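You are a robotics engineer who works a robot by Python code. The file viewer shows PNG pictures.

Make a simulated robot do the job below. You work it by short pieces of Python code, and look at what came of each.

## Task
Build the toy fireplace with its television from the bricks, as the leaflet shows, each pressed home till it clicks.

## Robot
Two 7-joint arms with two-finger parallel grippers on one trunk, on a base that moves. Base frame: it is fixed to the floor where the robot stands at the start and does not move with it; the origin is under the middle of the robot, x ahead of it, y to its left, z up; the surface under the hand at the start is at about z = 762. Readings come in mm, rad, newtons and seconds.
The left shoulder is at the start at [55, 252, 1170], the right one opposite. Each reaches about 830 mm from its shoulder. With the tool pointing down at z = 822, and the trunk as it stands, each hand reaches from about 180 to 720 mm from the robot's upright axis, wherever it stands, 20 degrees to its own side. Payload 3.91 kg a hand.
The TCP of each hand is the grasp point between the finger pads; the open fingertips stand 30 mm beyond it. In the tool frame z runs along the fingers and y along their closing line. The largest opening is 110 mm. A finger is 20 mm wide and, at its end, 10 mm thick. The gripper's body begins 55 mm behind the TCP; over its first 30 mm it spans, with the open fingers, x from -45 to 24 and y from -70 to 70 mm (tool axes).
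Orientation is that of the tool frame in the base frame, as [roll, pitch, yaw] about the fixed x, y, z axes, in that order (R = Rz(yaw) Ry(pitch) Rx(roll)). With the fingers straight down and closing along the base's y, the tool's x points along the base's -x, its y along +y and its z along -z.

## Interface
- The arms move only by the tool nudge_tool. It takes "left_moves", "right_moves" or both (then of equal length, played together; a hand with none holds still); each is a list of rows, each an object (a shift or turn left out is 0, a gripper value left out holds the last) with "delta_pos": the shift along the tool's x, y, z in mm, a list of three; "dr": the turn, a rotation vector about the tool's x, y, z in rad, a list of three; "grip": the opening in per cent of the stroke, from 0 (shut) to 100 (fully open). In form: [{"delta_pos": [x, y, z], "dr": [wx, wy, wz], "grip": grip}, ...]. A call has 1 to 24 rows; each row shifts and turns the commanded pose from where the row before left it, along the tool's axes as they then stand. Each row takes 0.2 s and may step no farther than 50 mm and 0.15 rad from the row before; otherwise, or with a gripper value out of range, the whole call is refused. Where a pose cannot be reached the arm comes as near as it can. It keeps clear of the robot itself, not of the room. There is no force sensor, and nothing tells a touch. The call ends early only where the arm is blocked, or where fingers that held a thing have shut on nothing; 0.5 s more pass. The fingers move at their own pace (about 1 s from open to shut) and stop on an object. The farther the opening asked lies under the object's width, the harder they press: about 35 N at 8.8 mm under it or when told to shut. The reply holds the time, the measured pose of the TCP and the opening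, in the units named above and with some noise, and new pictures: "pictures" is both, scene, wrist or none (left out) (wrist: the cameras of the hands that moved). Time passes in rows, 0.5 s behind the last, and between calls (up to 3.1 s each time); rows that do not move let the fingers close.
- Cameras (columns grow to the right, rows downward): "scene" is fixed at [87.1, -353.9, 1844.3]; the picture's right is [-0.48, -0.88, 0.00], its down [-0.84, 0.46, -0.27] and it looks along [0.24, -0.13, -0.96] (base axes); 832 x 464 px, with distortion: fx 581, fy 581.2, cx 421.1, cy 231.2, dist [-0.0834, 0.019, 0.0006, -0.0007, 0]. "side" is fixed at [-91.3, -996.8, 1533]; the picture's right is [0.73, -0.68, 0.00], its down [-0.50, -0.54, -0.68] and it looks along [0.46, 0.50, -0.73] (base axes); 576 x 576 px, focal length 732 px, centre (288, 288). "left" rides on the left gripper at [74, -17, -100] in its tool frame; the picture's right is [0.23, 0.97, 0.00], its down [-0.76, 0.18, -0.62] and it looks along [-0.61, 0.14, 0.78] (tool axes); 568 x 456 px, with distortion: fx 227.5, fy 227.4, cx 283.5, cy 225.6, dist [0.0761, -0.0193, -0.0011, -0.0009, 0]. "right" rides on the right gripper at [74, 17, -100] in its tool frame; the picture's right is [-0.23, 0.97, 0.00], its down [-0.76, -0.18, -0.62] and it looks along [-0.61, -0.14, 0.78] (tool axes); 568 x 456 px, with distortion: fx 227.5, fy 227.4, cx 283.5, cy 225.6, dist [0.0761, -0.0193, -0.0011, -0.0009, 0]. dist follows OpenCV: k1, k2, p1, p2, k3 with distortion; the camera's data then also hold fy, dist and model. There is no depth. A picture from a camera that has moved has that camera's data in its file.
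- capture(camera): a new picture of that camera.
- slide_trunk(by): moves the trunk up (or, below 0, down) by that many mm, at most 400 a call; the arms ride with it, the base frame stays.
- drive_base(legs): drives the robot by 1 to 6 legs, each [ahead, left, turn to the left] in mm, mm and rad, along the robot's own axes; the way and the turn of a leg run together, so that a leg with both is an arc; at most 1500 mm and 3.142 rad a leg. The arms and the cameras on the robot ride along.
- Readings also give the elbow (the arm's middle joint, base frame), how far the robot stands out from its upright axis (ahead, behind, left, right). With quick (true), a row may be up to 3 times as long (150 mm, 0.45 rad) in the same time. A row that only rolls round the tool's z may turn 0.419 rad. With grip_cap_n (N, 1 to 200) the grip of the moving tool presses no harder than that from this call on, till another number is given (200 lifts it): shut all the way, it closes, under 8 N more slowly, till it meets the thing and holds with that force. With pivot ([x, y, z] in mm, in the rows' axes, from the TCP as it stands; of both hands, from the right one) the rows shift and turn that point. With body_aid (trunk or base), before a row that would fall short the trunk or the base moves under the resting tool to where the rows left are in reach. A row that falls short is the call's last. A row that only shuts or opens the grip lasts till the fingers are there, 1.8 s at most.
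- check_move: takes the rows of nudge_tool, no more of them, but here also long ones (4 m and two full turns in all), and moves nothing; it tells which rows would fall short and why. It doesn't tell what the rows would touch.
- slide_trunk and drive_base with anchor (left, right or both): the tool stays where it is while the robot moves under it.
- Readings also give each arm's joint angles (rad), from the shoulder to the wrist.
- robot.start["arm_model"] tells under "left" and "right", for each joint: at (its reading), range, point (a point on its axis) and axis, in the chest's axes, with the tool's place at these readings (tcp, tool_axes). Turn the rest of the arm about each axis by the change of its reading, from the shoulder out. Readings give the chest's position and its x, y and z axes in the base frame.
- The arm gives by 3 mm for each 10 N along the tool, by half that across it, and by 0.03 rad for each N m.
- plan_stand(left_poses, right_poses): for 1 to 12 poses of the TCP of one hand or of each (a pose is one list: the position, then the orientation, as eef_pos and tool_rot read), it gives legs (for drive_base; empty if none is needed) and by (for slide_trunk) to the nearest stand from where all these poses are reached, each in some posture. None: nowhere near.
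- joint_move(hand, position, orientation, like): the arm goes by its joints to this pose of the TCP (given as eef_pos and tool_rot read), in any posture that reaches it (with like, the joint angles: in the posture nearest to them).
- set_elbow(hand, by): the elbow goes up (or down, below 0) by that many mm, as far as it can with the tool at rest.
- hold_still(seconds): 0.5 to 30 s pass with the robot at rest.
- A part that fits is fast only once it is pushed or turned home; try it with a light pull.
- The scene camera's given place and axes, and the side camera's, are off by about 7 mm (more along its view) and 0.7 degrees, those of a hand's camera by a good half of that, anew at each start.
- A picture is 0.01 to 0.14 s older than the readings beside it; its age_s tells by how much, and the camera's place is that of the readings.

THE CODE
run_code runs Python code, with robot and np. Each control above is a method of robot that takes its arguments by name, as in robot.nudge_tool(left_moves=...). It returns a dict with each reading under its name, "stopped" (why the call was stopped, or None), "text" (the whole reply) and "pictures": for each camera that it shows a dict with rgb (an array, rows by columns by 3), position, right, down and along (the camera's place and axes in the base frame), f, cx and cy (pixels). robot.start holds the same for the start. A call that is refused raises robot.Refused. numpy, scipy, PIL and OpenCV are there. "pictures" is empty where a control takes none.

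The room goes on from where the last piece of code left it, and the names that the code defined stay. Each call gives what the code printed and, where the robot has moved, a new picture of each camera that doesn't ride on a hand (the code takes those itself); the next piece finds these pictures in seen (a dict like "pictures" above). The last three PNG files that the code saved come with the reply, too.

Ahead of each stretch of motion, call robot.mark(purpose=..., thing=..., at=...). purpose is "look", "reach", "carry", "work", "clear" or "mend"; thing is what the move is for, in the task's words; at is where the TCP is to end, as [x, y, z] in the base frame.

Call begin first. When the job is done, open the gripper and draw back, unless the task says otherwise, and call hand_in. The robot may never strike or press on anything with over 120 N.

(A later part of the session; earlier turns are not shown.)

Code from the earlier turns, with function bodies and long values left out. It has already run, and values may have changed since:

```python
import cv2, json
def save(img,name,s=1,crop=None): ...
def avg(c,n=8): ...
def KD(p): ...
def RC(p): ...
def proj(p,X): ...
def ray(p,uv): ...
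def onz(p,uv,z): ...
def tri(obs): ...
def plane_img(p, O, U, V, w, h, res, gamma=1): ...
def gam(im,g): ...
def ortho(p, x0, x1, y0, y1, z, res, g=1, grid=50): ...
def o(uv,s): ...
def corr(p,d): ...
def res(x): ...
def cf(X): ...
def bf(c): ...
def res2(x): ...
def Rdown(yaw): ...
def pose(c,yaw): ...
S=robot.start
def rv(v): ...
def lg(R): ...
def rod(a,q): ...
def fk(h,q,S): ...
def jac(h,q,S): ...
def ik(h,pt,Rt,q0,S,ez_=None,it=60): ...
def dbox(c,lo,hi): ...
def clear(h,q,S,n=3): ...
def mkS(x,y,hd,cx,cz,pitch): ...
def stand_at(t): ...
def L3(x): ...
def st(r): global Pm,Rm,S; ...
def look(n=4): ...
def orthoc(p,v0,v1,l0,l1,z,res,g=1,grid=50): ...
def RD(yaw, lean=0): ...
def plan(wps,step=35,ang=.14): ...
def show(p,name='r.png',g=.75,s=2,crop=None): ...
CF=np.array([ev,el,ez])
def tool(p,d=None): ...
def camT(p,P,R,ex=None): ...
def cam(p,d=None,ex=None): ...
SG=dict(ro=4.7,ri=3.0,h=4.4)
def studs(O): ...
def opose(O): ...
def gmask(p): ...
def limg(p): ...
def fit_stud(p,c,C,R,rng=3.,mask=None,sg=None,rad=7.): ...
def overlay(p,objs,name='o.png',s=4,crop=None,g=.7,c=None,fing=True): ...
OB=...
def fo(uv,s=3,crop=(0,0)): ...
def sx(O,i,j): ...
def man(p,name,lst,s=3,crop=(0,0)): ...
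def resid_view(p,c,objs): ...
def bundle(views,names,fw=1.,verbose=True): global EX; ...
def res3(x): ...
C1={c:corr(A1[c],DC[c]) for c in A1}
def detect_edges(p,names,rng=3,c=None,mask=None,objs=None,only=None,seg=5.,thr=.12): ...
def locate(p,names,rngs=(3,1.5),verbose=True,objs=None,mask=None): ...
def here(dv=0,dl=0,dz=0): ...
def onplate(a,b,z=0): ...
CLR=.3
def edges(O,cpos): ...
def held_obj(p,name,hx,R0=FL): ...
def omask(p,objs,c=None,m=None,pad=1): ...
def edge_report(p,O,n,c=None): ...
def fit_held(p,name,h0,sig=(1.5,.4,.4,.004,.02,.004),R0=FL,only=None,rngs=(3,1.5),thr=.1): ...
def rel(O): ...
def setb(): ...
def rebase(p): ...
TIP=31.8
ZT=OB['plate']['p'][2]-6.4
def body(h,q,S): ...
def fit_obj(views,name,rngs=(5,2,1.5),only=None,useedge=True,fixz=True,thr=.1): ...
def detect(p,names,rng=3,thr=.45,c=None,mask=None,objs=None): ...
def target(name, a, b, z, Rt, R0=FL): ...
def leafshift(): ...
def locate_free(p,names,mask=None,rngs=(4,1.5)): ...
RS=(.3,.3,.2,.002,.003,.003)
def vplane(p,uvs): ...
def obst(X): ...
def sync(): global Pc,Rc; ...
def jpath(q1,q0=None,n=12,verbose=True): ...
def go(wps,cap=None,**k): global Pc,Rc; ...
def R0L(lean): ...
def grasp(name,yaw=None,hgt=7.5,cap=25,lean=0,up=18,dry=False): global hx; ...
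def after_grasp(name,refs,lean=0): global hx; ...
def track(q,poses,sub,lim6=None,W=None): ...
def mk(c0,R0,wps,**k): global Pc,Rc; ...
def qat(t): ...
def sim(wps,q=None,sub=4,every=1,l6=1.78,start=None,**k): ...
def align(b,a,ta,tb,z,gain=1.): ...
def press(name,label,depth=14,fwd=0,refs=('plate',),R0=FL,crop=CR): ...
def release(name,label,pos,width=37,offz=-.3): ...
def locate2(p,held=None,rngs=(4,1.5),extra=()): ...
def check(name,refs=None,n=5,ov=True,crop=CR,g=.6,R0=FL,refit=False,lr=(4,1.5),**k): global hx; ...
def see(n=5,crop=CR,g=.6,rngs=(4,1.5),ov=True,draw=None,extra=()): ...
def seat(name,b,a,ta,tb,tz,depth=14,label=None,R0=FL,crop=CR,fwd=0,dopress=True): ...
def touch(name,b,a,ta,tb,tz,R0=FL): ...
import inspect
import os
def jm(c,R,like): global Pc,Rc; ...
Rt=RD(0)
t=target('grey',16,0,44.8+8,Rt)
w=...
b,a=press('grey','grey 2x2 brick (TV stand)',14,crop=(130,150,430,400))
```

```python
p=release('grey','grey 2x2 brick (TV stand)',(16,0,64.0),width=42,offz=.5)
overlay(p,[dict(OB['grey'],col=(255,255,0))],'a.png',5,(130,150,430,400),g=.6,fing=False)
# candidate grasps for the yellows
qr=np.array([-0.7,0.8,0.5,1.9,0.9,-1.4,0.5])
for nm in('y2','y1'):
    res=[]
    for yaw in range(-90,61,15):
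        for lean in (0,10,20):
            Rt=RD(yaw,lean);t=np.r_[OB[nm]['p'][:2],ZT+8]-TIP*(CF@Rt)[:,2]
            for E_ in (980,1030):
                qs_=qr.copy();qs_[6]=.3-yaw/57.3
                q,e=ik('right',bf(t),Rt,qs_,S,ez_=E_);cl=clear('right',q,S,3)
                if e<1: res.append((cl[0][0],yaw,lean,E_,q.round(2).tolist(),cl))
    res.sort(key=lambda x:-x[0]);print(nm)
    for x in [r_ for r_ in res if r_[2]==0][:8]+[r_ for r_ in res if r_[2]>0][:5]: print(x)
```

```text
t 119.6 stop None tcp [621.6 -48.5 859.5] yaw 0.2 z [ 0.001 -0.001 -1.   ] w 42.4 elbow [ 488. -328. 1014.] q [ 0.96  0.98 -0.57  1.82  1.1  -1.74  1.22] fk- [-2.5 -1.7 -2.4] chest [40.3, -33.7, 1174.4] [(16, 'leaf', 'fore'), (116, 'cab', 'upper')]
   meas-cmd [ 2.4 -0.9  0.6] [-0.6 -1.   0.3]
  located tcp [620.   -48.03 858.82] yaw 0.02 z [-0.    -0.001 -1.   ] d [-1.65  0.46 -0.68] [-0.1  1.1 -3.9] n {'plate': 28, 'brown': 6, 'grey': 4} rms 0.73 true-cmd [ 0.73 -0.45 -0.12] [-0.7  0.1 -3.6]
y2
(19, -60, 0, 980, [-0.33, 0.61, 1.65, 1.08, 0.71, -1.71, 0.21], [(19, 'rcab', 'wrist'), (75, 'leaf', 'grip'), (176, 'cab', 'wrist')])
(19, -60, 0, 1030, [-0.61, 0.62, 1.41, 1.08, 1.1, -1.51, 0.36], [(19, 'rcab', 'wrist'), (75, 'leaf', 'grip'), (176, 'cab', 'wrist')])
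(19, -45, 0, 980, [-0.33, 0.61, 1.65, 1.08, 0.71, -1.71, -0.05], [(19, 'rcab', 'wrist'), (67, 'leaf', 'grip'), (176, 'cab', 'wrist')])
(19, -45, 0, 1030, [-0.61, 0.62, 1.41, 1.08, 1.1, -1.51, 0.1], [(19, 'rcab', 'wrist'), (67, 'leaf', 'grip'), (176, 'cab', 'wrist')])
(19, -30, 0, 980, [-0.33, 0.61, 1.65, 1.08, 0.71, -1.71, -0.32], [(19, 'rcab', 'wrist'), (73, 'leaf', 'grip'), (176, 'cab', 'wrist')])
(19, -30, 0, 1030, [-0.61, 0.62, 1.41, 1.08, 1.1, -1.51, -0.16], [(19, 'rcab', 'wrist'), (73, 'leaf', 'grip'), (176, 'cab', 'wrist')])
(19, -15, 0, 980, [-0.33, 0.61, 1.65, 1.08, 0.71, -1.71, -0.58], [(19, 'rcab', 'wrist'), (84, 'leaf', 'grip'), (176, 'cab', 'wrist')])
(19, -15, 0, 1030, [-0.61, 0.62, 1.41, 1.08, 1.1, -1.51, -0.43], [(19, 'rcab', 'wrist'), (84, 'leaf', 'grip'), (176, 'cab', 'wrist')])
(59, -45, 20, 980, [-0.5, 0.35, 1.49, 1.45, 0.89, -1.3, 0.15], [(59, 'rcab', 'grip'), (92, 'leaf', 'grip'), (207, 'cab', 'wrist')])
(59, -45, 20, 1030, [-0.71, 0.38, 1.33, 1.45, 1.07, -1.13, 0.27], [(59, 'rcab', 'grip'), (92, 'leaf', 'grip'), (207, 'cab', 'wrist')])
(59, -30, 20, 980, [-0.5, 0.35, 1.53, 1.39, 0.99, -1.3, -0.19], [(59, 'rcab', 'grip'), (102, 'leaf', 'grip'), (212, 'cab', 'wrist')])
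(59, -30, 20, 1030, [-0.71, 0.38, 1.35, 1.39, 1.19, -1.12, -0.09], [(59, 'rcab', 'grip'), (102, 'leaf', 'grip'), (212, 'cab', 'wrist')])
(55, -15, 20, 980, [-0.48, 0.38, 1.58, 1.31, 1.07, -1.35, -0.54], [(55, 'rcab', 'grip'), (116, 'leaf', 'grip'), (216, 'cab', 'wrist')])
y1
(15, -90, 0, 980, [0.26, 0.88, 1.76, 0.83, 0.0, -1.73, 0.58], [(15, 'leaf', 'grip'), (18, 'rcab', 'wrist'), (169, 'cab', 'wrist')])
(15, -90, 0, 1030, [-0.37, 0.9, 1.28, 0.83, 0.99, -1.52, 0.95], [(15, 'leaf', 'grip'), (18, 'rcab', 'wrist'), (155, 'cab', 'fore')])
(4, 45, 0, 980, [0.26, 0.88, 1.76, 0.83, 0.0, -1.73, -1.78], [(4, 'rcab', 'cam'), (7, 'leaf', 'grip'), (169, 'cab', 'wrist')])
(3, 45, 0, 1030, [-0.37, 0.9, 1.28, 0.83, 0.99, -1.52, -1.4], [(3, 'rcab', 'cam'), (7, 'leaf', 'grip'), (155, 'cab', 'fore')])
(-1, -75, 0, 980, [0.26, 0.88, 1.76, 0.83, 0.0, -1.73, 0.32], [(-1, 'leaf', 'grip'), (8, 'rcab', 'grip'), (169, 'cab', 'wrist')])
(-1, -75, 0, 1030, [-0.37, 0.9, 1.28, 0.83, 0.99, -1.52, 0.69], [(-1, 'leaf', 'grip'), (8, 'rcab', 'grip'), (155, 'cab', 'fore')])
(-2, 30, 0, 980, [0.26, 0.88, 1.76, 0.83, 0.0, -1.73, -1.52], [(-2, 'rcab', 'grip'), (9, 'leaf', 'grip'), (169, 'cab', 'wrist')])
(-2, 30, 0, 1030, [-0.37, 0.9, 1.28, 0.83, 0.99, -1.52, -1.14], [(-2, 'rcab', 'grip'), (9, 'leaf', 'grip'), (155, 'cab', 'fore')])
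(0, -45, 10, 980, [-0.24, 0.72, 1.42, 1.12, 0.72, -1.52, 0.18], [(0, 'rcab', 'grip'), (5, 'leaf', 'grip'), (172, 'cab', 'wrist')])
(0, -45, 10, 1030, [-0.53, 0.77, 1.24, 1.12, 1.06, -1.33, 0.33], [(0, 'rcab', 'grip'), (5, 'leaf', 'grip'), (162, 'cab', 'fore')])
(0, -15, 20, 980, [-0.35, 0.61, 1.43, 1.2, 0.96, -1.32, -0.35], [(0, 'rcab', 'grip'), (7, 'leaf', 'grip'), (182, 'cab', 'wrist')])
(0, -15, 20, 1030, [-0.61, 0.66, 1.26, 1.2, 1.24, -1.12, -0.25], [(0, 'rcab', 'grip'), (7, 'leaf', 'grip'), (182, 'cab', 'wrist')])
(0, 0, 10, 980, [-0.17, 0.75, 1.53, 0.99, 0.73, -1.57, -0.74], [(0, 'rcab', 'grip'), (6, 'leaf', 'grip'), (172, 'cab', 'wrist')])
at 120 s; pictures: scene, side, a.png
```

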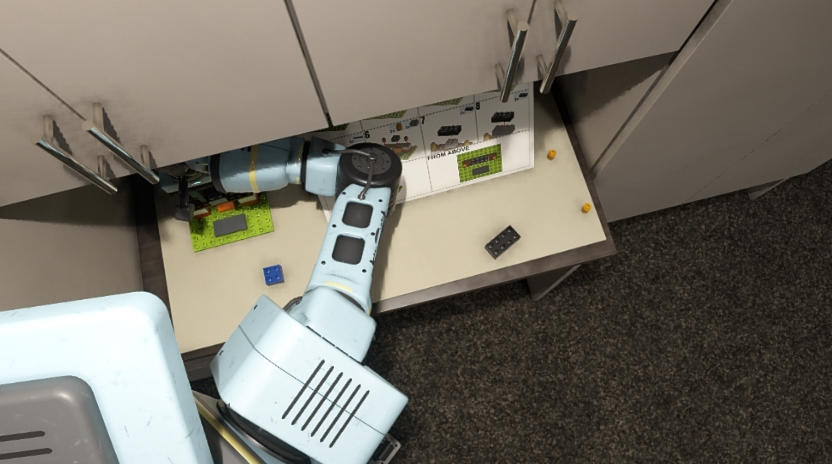

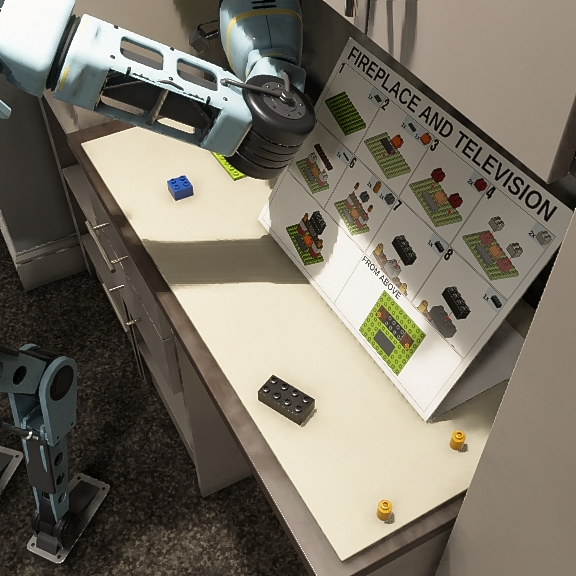

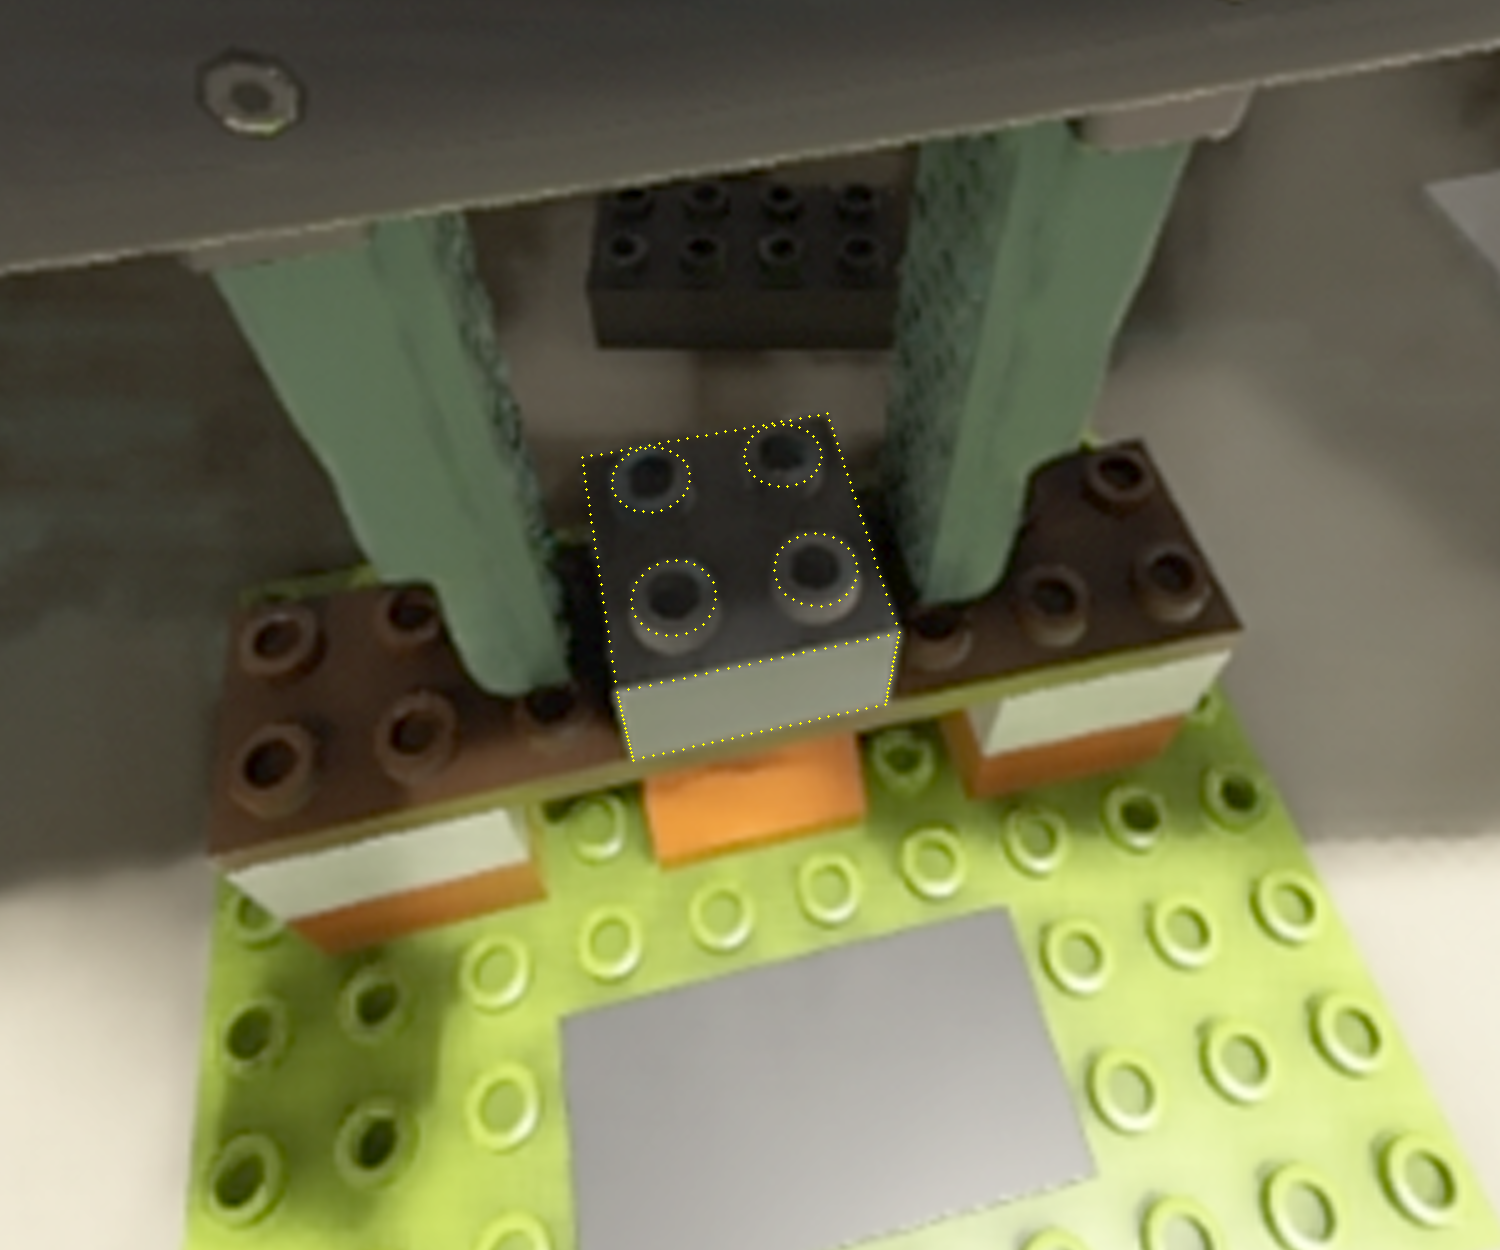

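```python
Ry=RD(-35,6);ty=np.r_[OB['y2']['p'][:2],ZT+8]-TIP*(CF@Ry)[:,2];print(ty)
for zc in (846,835):
  wa=[(here(-12,0,9),None),([565,-55,860],RD(-2,5),36),([520,-125,zc],RD(-5,9)),([490,-190,zc],RD(-8,8))]
  wb=[([472,-330,zc],RD(-18,6)),([450,-520,846],RD(-28,6)),(ty+[-3,14,34],Ry)]
  sim(wa+wb,every=2,step=38)
q0=sim(wa[:2],every=0)
for H,R_ in(([470,-300,846],RD(-16,6)),([450,-420,850],RD(-22,6))):
    q1,e=ik('right',bf(H),R_,np.array([-.5,.8,.7,2.3,1,-1.6,1]),S,ez_=1000);print(q1.round(2),e,jpath(q1,q0,n=8))
```

```text
[ 416.148 -721.243  808.382]
[607. -48. 868.] el [ 492. -330. 1012.] [ 0.96  0.99 -0.56  1.87  1.11 -1.76  1.27] 0.0 [(26, 'leaf', 'fore'), (110, 'cab', 'wrist')]
[565. -55. 860.] el [ 480. -353. 1011.] [ 0.84  1.04 -0.57  2.08  1.03 -1.73  1.45] 0.0 [(59, 'leaf', 'fore'), (118, 'cab', 'wrist')]
[ 535. -102.  851.] el [ 463. -405. 1048.] [ 0.63  1.22 -0.51  2.25  1.   -1.58  1.58] 0.0 [(56, 'leaf', 'grip'), (92, 'cab', 'elbow')]
[ 505. -158.  846.] el [ 458. -441. 1146.] [ 0.37  1.55 -0.48  2.4   1.   -1.26  1.76] 0.0 [(-4, 'cab', 'elbow'), (28, 'hd2', 'elbow')]
[ 485. -225.  846.] el [ 451. -430. 1261.] [ 0.35  1.93 -0.76  2.46  0.93 -0.83  1.95] 0.0 [(-56, 'cab', 'elbow'), (-24, 'hd2', 'elbow')]
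[ 476. -295.  846.] el [ 429. -424. 1311.] [ 0.41  2.1  -1.07  2.43  0.82 -0.54  2.02] 0.0 [(-34, 'cab', 'elbow'), (-18, 'hd2', 'elbow')]
[ 468. -362.  846.] el [ 410. -426. 1333.] [ 0.46  2.18 -1.31  2.35  0.73 -0.33  2.04] 0.0 [(-16, 'cab', 'fore'), (-15, 'hd2', 'elbow')]
[ 461. -425.  846.] el [ 396. -432. 1340.] [ 0.51  2.21 -1.51  2.24  0.67 -0.16  2.03] 0.0 [(-14, 'hd2', 'elbow'), (-7, 'cab', 'fore')]
[ 454. -488.  846.] el [ 389. -439. 1337.] [ 0.54  2.2  -1.68  2.1   0.65  0.01  2.02] 0.0 [(-19, 'hd2', 'fore'), (0, 'cab', 'fore')]
[ 444. -551.  845.] el [ 387. -448. 1326.] [ 0.57  2.17 -1.83  1.93  0.65  0.18  2.01] 0.0 [(-19, 'hd2', 'elbow'), (7, 'cab', 'fore')]
[ 432. -614.  844.] el [ 387. -461. 1305.] [ 0.62  2.1  -1.99  1.73  0.66  0.35  2.  ] 0.0 [(-25, 'hd2', 'elbow'), (8, 'cab', 'elbow')]
[ 419. -676.  843.] el [ 388. -474. 1274.] [ 0.69  2.   -2.18  1.48  0.7   0.53  2.01] 0.0 [(-31, 'hd2', 'elbow'), (6, 'cab', 'elbow')]
[ 413. -707.  842.] el [ 389. -481. 1253.] [ 0.75  1.94 -2.32  1.34  0.74  0.64  2.02] 0.0 [(-34, 'hd2', 'elbow'), (5, 'cab', 'elbow')]
rows 24 max elbow 1340 [(-62, ('cab', 'elbow')), (-34, ('hd2', 'elbow')), (-23, ('hd2', 'fore')), (-16, ('cab', 'fore'))]
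[607. -48. 868.] el [ 492. -330. 1012.] [ 0.96  0.99 -0.56  1.87  1.11 -1.76  1.27] 0.0 [(26, 'leaf', 'fore'), (110, 'cab', 'wrist')]
[565. -55. 860.] el [ 480. -353. 1011.] [ 0.84  1.04 -0.57  2.08  1.03 -1.73  1.45] 0.0 [(59, 'leaf', 'fore'), (118, 'cab', 'wrist')]
[ 535. -102.  843.] el [ 462. -404. 1045.] [ 0.62  1.22 -0.52  2.24  0.99 -1.57  1.57] 0.0 [(56, 'leaf', 'grip'), (95, 'cab', 'elbow')]
[ 505. -158.  835.] el [ 457. -441. 1135.] [ 0.36  1.52 -0.5   2.38  0.97 -1.26  1.76] 0.0 [(7, 'cab', 'elbow'), (38, 'hd2', 'elbow')]
[ 485. -225.  835.] el [ 455. -430. 1250.] [ 0.31  1.89 -0.75  2.44  0.9  -0.83  1.97] 0.0 [(-60, 'cab', 'elbow'), (-25, 'hd2', 'elbow')]
[ 476. -295.  835.] el [ 437. -424. 1301.] [ 0.37  2.07 -1.05  2.41  0.77 -0.55  2.07] 0.0 [(-41, 'cab', 'elbow'), (-18, 'hd2', 'elbow')]
[ 468. -362.  837.] el [ 417. -426. 1324.] [ 0.44  2.15 -1.3   2.34  0.67 -0.34  2.1 ] 0.0 [(-21, 'cab', 'elbow'), (-18, 'hd2', 'elbow')]
[ 461. -425.  840.] el [ 400. -433. 1335.] [ 0.5   2.19 -1.51  2.24  0.6  -0.17  2.1 ] 0.0 [(-17, 'hd2', 'elbow'), (-6, 'cab', 'fore')]
[ 454. -488.  844.] el [ 389. -440. 1336.] [ 0.54  2.2  -1.68  2.1   0.58  0.    2.09] 0.0 [(-19, 'hd2', 'fore'), (0, 'cab', 'fore')]
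[ 444. -551.  845.] el [ 384. -450. 1326.] [ 0.59  2.17 -1.83  1.93  0.57  0.17  2.08] 0.0 [(-17, 'hd2', 'elbow'), (9, 'cab', 'fore')]
[ 432. -614.  844.] el [ 381. -464. 1306.] [ 0.66  2.11 -2.    1.73  0.58  0.33  2.06] 0.0 [(-21, 'hd2', 'elbow'), (14, 'cab', 'elbow')]
[ 419. -676.  843.] el [ 380. -478. 1276.] [ 0.75  2.02 -2.2   1.48  0.62  0.51  2.06] 0.0 [(-25, 'hd2', 'elbow'), (14, 'cab', 'elbow')]
[ 413. -707.  842.] el [ 381. -485. 1256.] [ 0.82  1.96 -2.34  1.34  0.66  0.61  2.07] 0.0 [(-26, 'hd2', 'elbow'), (13, 'cab', 'elbow')]
rows 24 max elbow 1336 [(-60, ('cab', 'elbow')), (-26, ('hd2', 'elbow')), (-22, ('hd2', 'fore')), (-6, ('cab', 'fore'))]
rows 3 max elbow 1012 [(26, ('leaf', 'fore')), (110, ('cab', 'wrist')), (114, ('lwall', 'grip')), (138, ('back', 'wrist'))]
0.0 [565. -55. 860.] el [ 480. -353. 1011.] [ 0.09 -0.   -1.  ] [(59, 'leaf', 'fore'), (118, 'cab', 'wrist')]
0.12 [546. -58. 850.] el [ 458. -363.  988.] [ 0.05  0.06 -1.  ] [(64, 'leaf', 'fore'), (127, 'lwall', 'grip')]
0.25 [531. -69. 842.] el [ 431. -376.  968.] [ 0.01  0.11 -0.99] [(72, 'leaf', 'fore'), (137, 'cab', 'wrist')]
0.38 [520. -89. 835.] el [ 400. -393.  954.] [-0.    0.15 -0.99] [(56, 'leaf', 'grip'), (145, 'cab', 'wrist')]
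0.5 [ 510. -117.  829.] el [ 366. -412.  947.] [-0.    0.17 -0.99] [(32, 'leaf', 'grip'), (151, 'cab', 'wrist')]
0.62 [ 501. -153.  826.] el [ 329. -433.  947.] [ 0.01  0.16 -0.99] [(37, 'leaf', 'grip'), (154, 'cab', 'wrist')]
0.75 [ 492. -197.  826.] el [ 292. -455.  956.] [ 0.04  0.13 -0.99] [(46, 'leaf', 'grip'), (153, 'cab', 'wrist')]
0.88 [ 482. -247.  832.] el [ 254. -475.  974.] [ 0.07  0.06 -1.  ] [(49, 'leaf', 'grip'), (146, 'cab', 'wrist')]
1.0 [ 470. -300.  846.] el [ 218. -494. 1000.] [ 0.1  -0.03 -0.99] [(64, 'leaf', 'grip'), (134, 'cab', 'wrist')]
[-0.53  0.64  0.81  2.44  0.9  -1.69  1.06] 1.0256250371711475e-05 (826, [(32, ('leaf', 'grip')), (59, ('leaf', 'fore')), (118, ('cab', 'wrist'))])
0.0 [565. -55. 860.] el [ 480. -353. 1011.] [ 0.09 -0.   -1.  ] [(59, 'leaf', 'fore'), (118, 'cab', 'wrist')]
0.12 [549. -51. 852.] el [ 454. -358.  980.] [ 0.03  0.1  -0.99] [(61, 'leaf', 'fore'), (123, 'lwall', 'grip')]
0.25 [538. -61. 843.] el [ 421. -369.  953.] [-0.02  0.18 -0.98] [(65, 'leaf', 'fore'), (138, 'cab', 'wrist')]
0.38 [531. -86. 832.] el [ 381. -384.  933.] [-0.04  0.25 -0.97] [(51, 'leaf', 'grip'), (151, 'cab', 'wrist')]
0.5 [ 525. -127.  822.] el [ 335. -404.  923.] [-0.03  0.28 -0.96] [(17, 'leaf', 'grip'), (163, 'cab', 'wrist')]
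0.62 [ 517. -185.  813.] el [ 285. -425.  923.] [-0.01  0.27 -0.96] [(14, 'leaf', 'grip'), (172, 'cab', 'wrist')]
0.75 [ 503. -255.  811.] el [ 233. -446.  936.] [ 0.03  0.22 -0.98] [(20, 'leaf', 'grip'), (171, 'cab', 'wrist')]
0.88 [ 480. -336.  821.] el [ 182. -465.  962.] [ 0.07  0.12 -0.99] [(42, 'leaf', 'grip'), (158, 'cab', 'wrist')]
1.0 [ 450. -420.  850.] el [ 133. -479. 1000.] [ 0.1  -0.04 -0.99] [(79, 'leaf', 'grip'), (134, 'cab', 'wrist')]
[-0.61  0.39  1.13  2.29  0.99 -1.67  0.68] 0.0003493726764519583 (811, [(14, ('leaf', 'grip')), (59, ('leaf', 'fore')), (118, ('cab', 'wrist'))])
at 120 s; pictures: none, as the robot has not moved
```

```python
wa=[(here(-12,0,9),None),([568,-58,870],RD(-2,3),36)]
q0=sim(wa,every=0)
HX_,RX=[480,-245,856],RD(-12,4)
qx,e=ik('right',bf(HX_),RX,np.array([-.5,.8,.7,2.3,1,-1.6,1]),S,ez_=1005);print(qx.round(2),e,jpath(qx,q0,n=8))
wb=[([470,-380,852],RD(-20,6)),([448,-540,850],RD(-28,6)),(ty+[0,16,34],Ry)]
q2=sim(wb,q=qx,start=(HX_,RX),step=42)
q3=sim([(ty+[0,0,16],None),(ty,None)],q=q2,start=(wb[-1][0],Ry))
```

```text
rows 3 max elbow 1016 [(26, ('leaf', 'fore')), (108, ('cab', 'wrist')), (114, ('lwall', 'grip')), (138, ('back', 'wrist'))]
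0.0 [568. -58. 870.] el [ 482. -354. 1016.] [ 0.05 -0.   -1.  ] [(57, 'leaf', 'fore'), (108, 'cab', 'wrist')]
0.12 [552. -66. 861.] el [ 463. -365.  999.] [ 0.02  0.04 -1.  ] [(63, 'leaf', 'fore'), (117, 'cab', 'wrist')]
0.25 [538. -79. 854.] el [ 442. -380.  985.] [ 0.    0.07 -1.  ] [(70, 'leaf', 'fore'), (124, 'cab', 'wrist')]
0.38 [526. -97. 848.] el [ 419. -396.  975.] [-0.01  0.09 -1.  ] [(53, 'leaf', 'grip'), (130, 'cab', 'wrist')]
0.5 [ 515. -119.  844.] el [ 394. -414.  970.] [-0.01  0.1  -0.99] [(33, 'leaf', 'grip'), (135, 'cab', 'wrist')]
0.62 [ 506. -146.  842.] el [ 367. -433.  970.] [-0.   0.1 -1. ] [(41, 'leaf', 'grip'), (136, 'cab', 'wrist')]
0.75 [ 497. -176.  843.] el [ 340. -453.  976.] [ 0.02  0.08 -1.  ] [(49, 'leaf', 'grip'), (135, 'cab', 'wrist')]
0.88 [ 488. -210.  847.] el [ 313. -472.  987.] [ 0.04  0.04 -1.  ] [(55, 'leaf', 'grip'), (130, 'cab', 'wrist')]
1.0 [ 480. -245.  856.] el [ 287. -490. 1005.] [ 0.07 -0.01 -1.  ] [(62, 'leaf', 'grip'), (122, 'cab', 'wrist')]
[-0.4   0.84  0.65  2.45  0.97 -1.73  1.22] 0.00017725882007785425 (842, [(33, ('leaf', 'grip')), (57, ('leaf', 'fore')), (108, ('cab', 'wrist'))])
[ 478. -279.  855.] el [ 251. -497. 1008.] [-0.49  0.75  0.77  2.44  0.97 -1.71  1.13] 0.0 [(62, 'leaf', 'grip'), (123, 'cab', 'wrist')]
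[ 475. -312.  854.] el [ 220. -500. 1012.] [-0.56  0.67  0.87  2.41  0.97 -1.68  1.03] 0.0 [(63, 'leaf', 'grip'), (125, 'cab', 'wrist')]
[ 473. -346.  853.] el [ 193. -501. 1017.] [-0.62  0.6   0.96  2.37  0.99 -1.64  0.94] 0.0 [(63, 'leaf', 'grip'), (126, 'cab', 'wrist')]
[ 470. -380.  852.] el [ 171. -501. 1023.] [-0.66  0.54  1.03  2.32  1.01 -1.61  0.86] 0.0 [(64, 'leaf', 'grip'), (128, 'cab', 'wrist')]
[ 465. -420.  852.] el [ 150. -500. 1030.] [-0.7   0.48  1.11  2.25  1.04 -1.57  0.76] 0.0 [(67, 'leaf', 'grip'), (129, 'cab', 'wrist')]
[ 459. -460.  851.] el [ 136. -499. 1036.] [-0.73  0.45  1.17  2.17  1.08 -1.54  0.66] 0.0 [(70, 'leaf', 'grip'), (131, 'cab', 'wrist')]
[ 454. -500.  850.] el [ 127. -499. 1042.] [-0.75  0.42  1.22  2.07  1.11 -1.51  0.57] 0.0 [(73, 'leaf', 'grip'), (132, 'cab', 'wrist')]
[ 448. -540.  850.] el [ 123. -499. 1046.] [-0.77  0.42  1.27  1.96  1.14 -1.49  0.48] 0.0 [(76, 'leaf', 'grip'), (134, 'cab', 'wrist')]
[ 442. -573.  848.] el [ 122. -500. 1050.] [-0.78  0.42  1.3   1.86  1.16 -1.47  0.4 ] 0.0 [(80, 'leaf', 'grip'), (117, 'rcab', 'grip')]
[ 435. -606.  847.] el [ 125. -502. 1053.] [-0.78  0.42  1.32  1.75  1.19 -1.45  0.32] 0.0 [(84, 'leaf', 'grip'), (90, 'rcab', 'grip')]
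[ 429. -639.  845.] el [ 130. -505. 1056.] [-0.79  0.44  1.35  1.63  1.21 -1.43  0.24] 0.0 [(69, 'rcab', 'grip'), (88, 'leaf', 'grip')]
[ 423. -672.  844.] el [ 139. -509. 1058.] [-0.79  0.47  1.37  1.5   1.23 -1.42  0.16] 0.0 [(58, 'rcab', 'grip'), (92, 'leaf', 'grip')]
[ 416. -705.  842.] el [ 152. -513. 1061.] [-0.79  0.51  1.38  1.35  1.25 -1.4   0.07] 0.0 [(47, 'rcab', 'grip'), (96, 'leaf', 'grip')]
rows 13 max elbow 1061 [(47, ('rcab', 'grip')), (62, ('leaf', 'grip')), (123, ('cab', 'wrist')), (153, ('hd2', 'wrist'))]
[ 416. -721.  824.] el [ 165. -514. 1055.] [-0.75  0.55  1.36  1.23  1.24 -1.36  0.01] 0.0 [(35, 'rcab', 'grip'), (87, 'leaf', 'grip')]
[ 416. -721.  808.] el [ 169. -511. 1048.] [-0.73  0.55  1.33  1.2   1.23 -1.33 -0.01] 0.0 [(35, 'rcab', 'grip'), (79, 'leaf', 'grip')]
rows 2 max elbow 1055 [(35, ('rcab', 'grip')), (79, ('leaf', 'grip')), (167, ('cab', 'wrist')), (209, ('hd2', 'fore'))]
at 120 s; pictures: none, as the robot has not moved
```

```python
Ry=RD(-42,6);ty=np.r_[OB['y2']['p'][:2],ZT+8]-TIP*(CF@Ry)[:,2]
def cross():
    r=jm(HX_,RX,qx);assert r['right_elbow'][2]<1030
robot.mark(purpose='reach',thing='yellow round 1x1 brick',at=L3(bf(ty)))
go(wa);cross()
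wb=[([470,-380,852],RD(-21,6)),([448,-540,850],RD(-32,6)),(ty+[0,12,32],Ry)]
sim(wb,every=0,step=42);go(wb,step=42);leafshift()
p=look(6);overlay(p,[OB['y2'],OB['y1']],'a.png',3,fing=False)
```

```text
t 120.6 stop None tcp [568.2 -59.7 870.9] yaw -1.9 z [ 0.053 -0.002 -0.999] w 36.4 elbow [ 480. -357. 1018.] q [ 0.85  1.06 -0.54  2.07  1.09 -1.74  1.43] fk- [-0.3 -0.9 -2.2] chest [40.3, -33.8, 1174.5] [(57, 'leaf', 'fore'), (109, 'cab', 'wrist')]
   meas-cmd [ 0.2 -1.7  0.9] [-0.6 -0.6  1.1]
t 123.9 stop None tcp [ 480.9 -245.1  856.2] yaw -11.9 z [ 0.067 -0.011 -0.998] w 36.4 elbow [ 285. -489. 1012.] q [-0.43  0.84  0.65  2.45  0.97 -1.7   1.23] fk- [-1.5  1.   0.2] chest [40.7, -32.0, 1177.0] [(63, 'leaf', 'grip'), (122, 'cab', 'wrist')]
   meas-cmd [ 0.9 -0.1  0.2] [3.9 1.  1.9]
rows 13 max elbow 1063 [(43, ('rcab', 'grip')), (62, ('leaf', 'grip')), (123, ('cab', 'wrist')), (153, ('hd2', 'wrist'))]
t 126.9 stop None tcp [ 418.4 -708.7  840.9] yaw -41.9 z [ 0.075 -0.066 -0.995] w 36.4 elbow [ 155. -508. 1061.] q [-0.78  0.53  1.38  1.32  1.23 -1.4   0.18] fk- [-1.1  0.6  0.5] chest [40.8, -32.0, 1176.9] [(43, 'rcab', 'grip'), (91, 'leaf', 'grip')]
   meas-cmd [2.  0.2 0.5] [3.5 3.2 2.3]
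  leaflet shift [(0, 0, 0.997), (0, 0, 0.997), (0, 0, 0.449)]
at 127 s; pictures: scene, side, a.png
```

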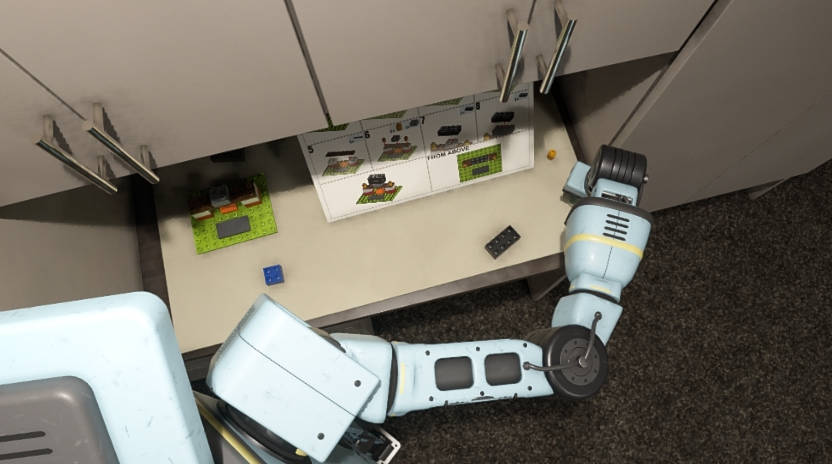

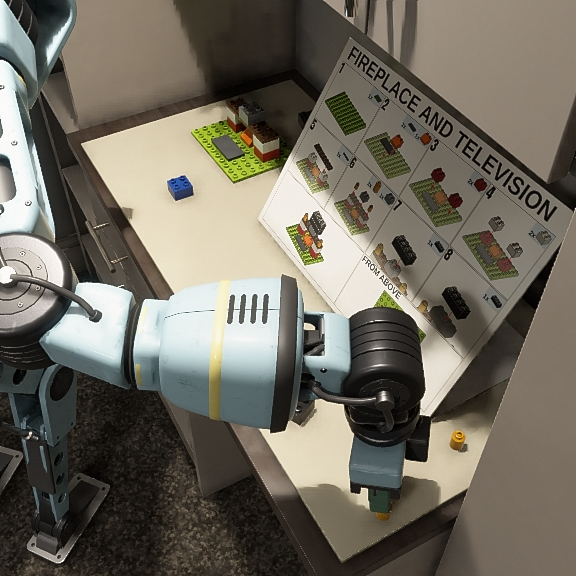

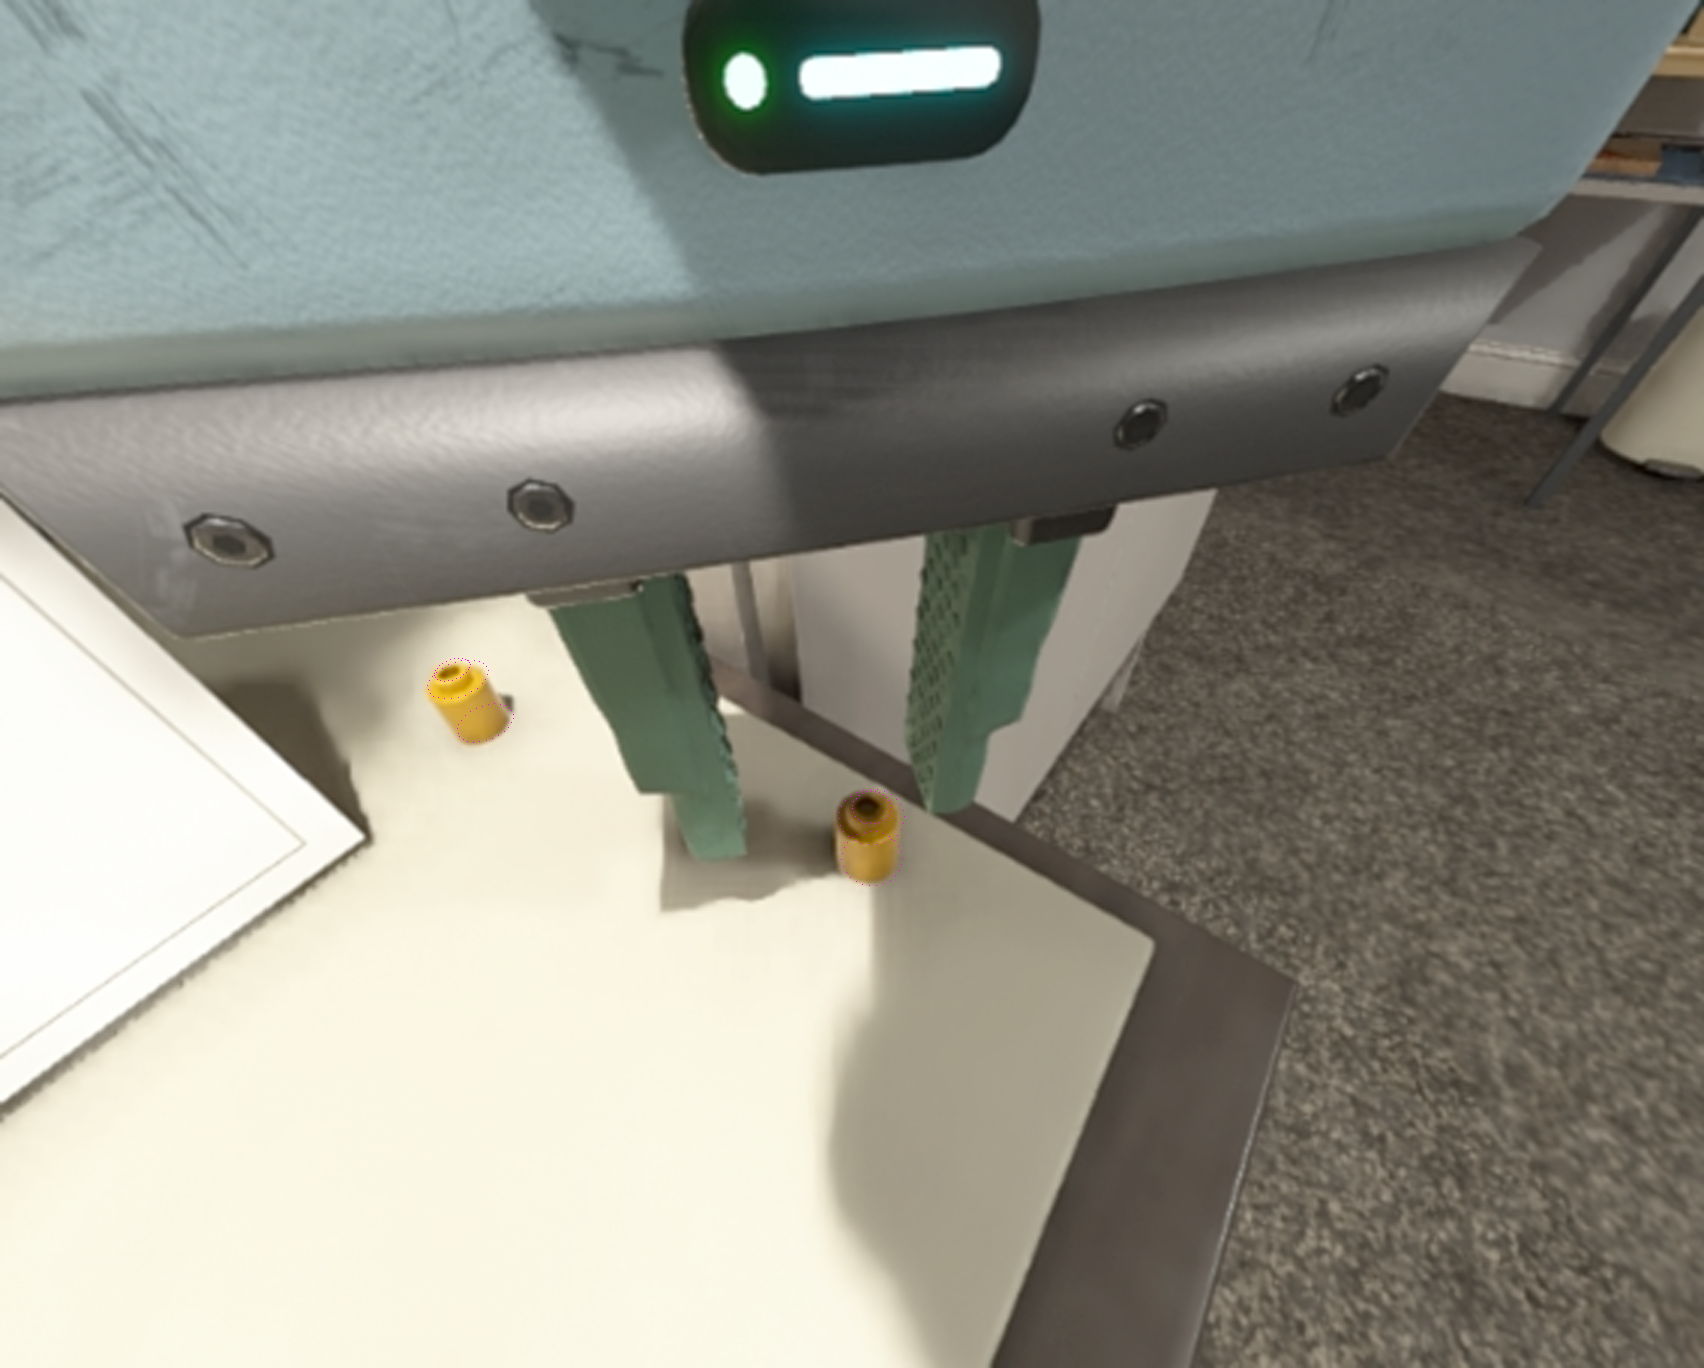

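```python
vy=p
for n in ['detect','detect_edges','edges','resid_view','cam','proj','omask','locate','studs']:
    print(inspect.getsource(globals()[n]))
print(SG, RS)
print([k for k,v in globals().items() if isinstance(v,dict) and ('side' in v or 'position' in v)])
print(sorted(os.listdir('pics'))[-12:])
show(p,'b.png',.7,14,(260,250,320,310))
```

```text
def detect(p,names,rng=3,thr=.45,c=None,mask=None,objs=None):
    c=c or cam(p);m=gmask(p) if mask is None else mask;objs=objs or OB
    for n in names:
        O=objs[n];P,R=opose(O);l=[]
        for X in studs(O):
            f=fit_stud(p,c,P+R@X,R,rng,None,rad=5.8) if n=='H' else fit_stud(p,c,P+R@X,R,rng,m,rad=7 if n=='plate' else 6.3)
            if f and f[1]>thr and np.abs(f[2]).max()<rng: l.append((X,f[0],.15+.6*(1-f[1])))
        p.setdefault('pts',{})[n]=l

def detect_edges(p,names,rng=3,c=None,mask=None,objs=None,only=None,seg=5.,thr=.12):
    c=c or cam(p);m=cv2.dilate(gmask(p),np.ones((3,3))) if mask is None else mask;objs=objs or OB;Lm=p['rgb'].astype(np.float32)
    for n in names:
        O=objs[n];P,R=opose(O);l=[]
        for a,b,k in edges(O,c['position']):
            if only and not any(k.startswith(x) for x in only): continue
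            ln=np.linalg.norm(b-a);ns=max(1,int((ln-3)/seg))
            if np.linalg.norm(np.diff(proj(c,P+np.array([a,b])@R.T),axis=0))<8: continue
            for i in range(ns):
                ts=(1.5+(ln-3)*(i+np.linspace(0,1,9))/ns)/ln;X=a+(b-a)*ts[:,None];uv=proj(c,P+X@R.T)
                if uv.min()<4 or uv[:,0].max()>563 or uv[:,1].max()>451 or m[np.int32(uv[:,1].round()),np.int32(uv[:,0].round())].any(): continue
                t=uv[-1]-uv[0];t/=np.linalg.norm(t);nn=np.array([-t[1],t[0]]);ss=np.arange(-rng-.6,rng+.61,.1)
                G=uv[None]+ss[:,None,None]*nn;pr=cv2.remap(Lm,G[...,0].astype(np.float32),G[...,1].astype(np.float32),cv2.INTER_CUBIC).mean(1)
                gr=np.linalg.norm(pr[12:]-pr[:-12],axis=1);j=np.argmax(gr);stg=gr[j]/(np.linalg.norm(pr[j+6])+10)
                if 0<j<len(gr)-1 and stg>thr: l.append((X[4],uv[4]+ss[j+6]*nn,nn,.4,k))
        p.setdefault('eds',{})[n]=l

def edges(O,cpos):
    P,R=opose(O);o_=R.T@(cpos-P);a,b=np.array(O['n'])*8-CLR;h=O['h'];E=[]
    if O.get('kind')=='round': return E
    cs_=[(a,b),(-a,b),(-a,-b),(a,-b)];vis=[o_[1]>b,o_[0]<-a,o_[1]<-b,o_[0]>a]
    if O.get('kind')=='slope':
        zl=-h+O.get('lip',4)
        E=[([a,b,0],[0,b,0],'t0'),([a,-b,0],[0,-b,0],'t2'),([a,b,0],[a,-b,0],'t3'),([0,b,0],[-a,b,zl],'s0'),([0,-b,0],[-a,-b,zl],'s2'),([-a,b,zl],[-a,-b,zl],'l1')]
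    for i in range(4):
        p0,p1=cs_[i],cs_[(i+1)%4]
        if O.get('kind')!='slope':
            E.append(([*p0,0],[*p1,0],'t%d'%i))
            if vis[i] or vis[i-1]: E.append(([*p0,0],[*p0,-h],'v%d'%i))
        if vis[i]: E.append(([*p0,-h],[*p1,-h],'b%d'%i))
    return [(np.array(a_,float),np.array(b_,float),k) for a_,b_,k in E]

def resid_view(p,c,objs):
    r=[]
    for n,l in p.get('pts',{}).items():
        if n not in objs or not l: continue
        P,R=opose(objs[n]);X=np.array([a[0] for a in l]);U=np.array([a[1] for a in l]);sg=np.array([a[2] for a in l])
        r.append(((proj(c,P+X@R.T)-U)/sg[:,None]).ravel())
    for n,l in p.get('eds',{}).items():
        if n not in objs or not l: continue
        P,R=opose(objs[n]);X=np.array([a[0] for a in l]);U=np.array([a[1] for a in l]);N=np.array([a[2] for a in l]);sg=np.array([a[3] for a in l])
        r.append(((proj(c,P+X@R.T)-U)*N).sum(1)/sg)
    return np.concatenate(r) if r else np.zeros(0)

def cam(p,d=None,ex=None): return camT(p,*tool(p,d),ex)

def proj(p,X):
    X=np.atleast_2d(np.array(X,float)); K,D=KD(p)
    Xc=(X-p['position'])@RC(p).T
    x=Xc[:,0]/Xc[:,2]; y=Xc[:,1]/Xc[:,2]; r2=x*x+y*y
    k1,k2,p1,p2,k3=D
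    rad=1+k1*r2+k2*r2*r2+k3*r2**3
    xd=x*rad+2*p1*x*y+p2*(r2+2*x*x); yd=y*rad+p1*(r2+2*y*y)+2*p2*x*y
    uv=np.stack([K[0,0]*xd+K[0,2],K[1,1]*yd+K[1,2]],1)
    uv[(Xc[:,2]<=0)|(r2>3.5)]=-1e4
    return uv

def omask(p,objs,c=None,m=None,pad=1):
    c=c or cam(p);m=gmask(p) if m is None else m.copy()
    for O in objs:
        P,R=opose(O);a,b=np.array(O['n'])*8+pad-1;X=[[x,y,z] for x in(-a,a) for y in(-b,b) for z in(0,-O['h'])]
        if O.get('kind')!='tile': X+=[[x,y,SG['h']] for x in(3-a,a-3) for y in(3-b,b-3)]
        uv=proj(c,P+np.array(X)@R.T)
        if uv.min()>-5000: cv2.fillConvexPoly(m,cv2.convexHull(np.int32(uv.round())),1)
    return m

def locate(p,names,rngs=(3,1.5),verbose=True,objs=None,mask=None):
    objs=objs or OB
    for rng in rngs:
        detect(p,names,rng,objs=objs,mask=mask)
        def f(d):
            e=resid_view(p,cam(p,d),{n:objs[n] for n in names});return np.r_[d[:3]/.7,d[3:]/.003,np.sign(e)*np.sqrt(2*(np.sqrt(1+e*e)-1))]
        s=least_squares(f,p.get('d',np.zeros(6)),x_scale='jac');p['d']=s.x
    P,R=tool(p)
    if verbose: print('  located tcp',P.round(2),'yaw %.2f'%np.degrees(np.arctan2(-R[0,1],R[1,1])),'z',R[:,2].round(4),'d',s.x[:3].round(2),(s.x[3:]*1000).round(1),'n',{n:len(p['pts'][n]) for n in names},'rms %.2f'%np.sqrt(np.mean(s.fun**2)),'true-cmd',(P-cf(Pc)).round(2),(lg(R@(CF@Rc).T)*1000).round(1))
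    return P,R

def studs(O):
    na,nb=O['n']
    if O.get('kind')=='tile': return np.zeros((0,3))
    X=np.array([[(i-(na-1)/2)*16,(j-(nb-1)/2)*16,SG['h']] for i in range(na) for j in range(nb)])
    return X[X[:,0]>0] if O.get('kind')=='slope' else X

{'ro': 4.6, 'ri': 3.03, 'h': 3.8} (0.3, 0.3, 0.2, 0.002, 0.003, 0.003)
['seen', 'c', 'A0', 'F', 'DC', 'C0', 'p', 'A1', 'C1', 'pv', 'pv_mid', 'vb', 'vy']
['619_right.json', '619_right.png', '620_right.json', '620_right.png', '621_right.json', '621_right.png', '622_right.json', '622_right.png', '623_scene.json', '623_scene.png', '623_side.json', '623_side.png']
at 127 s; pictures: b.png
```

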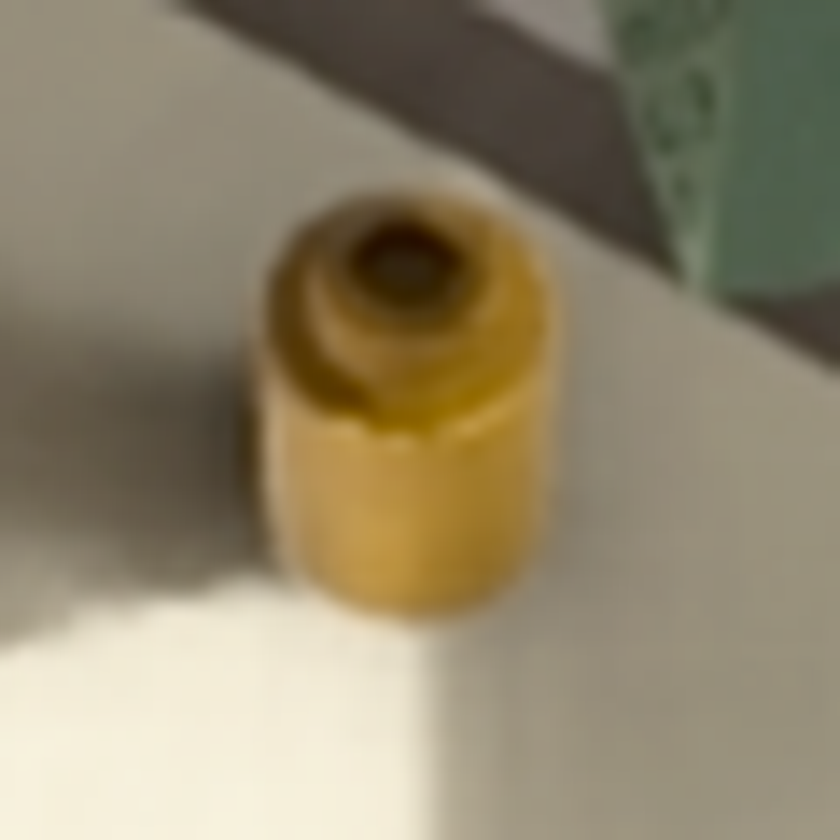

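```python
RR=7.85
if '_de0' not in globals(): _de0=detect_edges
def detect_edges(p,names,rng=3,c=None,mask=None,objs=None,only=None,seg=5.,thr=.12):
    objs=objs or OB;rn=[n for n in names if objs[n].get('kind')=='round']
    _de0(p,[n for n in names if n not in rn],rng,c,mask,objs,only,seg,thr)
    c=c or cam(p);m=gmask(p) if mask is None else mask;Lm=p['rgb'].astype(np.float32)
    for n in rn:
        O=objs[n];P,R=opose(O);o_=R.T@(c['position']-P);a0=np.arctan2(o_[1],o_[0]);l=[];segs=[]
        for k,z,angs in(('b',-O['h'],range(-60,61,20)),('t',0,range(-60,61,30)),('f',0,(110,130,-110,-130))):
            for d in angs:
                an=a0+np.radians(d+np.linspace(-9,9,9));segs.append((k,np.c_[RR*np.cos(an),RR*np.sin(an),z+0*an]))
        at=np.arccos(RR/np.hypot(*o_[:2]))
        for sg in(1,-1):
            for z in(-4,-10,-16): segs.append(('s%+d'%sg,np.array([[RR*np.cos(a0+sg*at),RR*np.sin(a0+sg*at),z-sg*dz] for dz in np.linspace(2.5,-2.5,9)])))
        for k,X in segs:
            if only and not any(k.startswith(x) for x in only): continue
            uv=proj(c,P+X@R.T)
            if uv.min()<4 or uv[:,0].max()>563 or uv[:,1].max()>451 or m[np.int32(uv[:,1].round()),np.int32(uv[:,0].round())].any(): continue
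            t=uv[-1]-uv[0];t/=np.linalg.norm(t);nn=np.array([-t[1],t[0]]);ss=np.arange(-rng-.6,rng+.61,.1)
            G=uv[None]+ss[:,None,None]*nn;pr=cv2.remap(Lm,G[...,0].astype(np.float32),G[...,1].astype(np.float32),cv2.INTER_CUBIC).mean(1)
            gr=np.linalg.norm(pr[12:]-pr[:-12],axis=1);j=np.argmax(gr);stg=gr[j]/(np.linalg.norm(pr[j+6])+10)
            if 0<j<len(gr)-1 and stg>thr: l.append((X[4],uv[4]+ss[j+6]*nn,nn,.4,k))
        p.setdefault('eds',{})[n]=l
for nm in('y2','y1'):
    fit_obj([vy],nm,rngs=(3,2,1.5));edge_report(vy,OB[nm],nm)
    sv=OB[nm]['p'].copy();fit_obj([vy],nm,rngs=(1.5,),fixz=False);OB[nm]['p']=sv
overlay(vy,[OB['y2']],'b.png',14,(260,250,320,310),fing=False)
print(CLR,{k:(list(v.keys()) if isinstance(v,dict) else v) for k,v in C1.items()},C1['side']['position'])
import glob,json
fs=sorted(glob.glob('pics/*_scene.png'),key=lambda s:int(s.split('/')[1].split('_')[0]));print(fs[-10:])
```

```text
y2 [ 419.95 -722.53  787.96] -52.32 rms 0.72 25 [1]
  edges {'b': [0.1, -0.1, 0.4, 0.1, 0.2, 0.2], 't': [-0.2, -0.2, -0.1, -0.4, 0.1], 'f': [-0.4, -0.2, -0.2], 's+1': [-0.3, 0.2, -0.7], 's-1': [0.3, 0.5]}
  y2 [ 419.52 -721.9   789.11] -71.69 rms 0.69 25 [1]
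  y1 [ 543.67 -693.09  787.96] -48.92 rms 0.89 27 [1]
  edges {'b': [-0.1, -0.3, -0.2, -0.3, -0.3, -0.3, -0.0], 't': [1.4, 0.6, 0.5, 0.6], 'f': [-0.0, -0.3, -0.1, -0.4], 's+1': [0.0, -0.6, 0.8], 's-1': [0.1, -0.1, -0.1]}
  y1 [ 549.17 -694.54  783.29] -48.9 rms 0.81 27 [1]
0.3 {'scene': ['position', 'right', 'down', 'along', 'f', 'cx', 'cy', 'fy', 'dist', 'model', 'age_s', 'rgb'], 'side': ['position', 'right', 'down', 'along', 'f', 'cx', 'cy', 'age_s', 'rgb']} [ -89.285 -992.474 1533.058]
['pics/554_scene.png', 'pics/560_scene.png', 'pics/569_scene.png', 'pics/571_scene.png', 'pics/578_scene.png', 'pics/586_scene.png', 'pics/599_scene.png', 'pics/606_scene.png', 'pics/612_scene.png', 'pics/623_scene.png']
at 127 s; pictures: b.png
```

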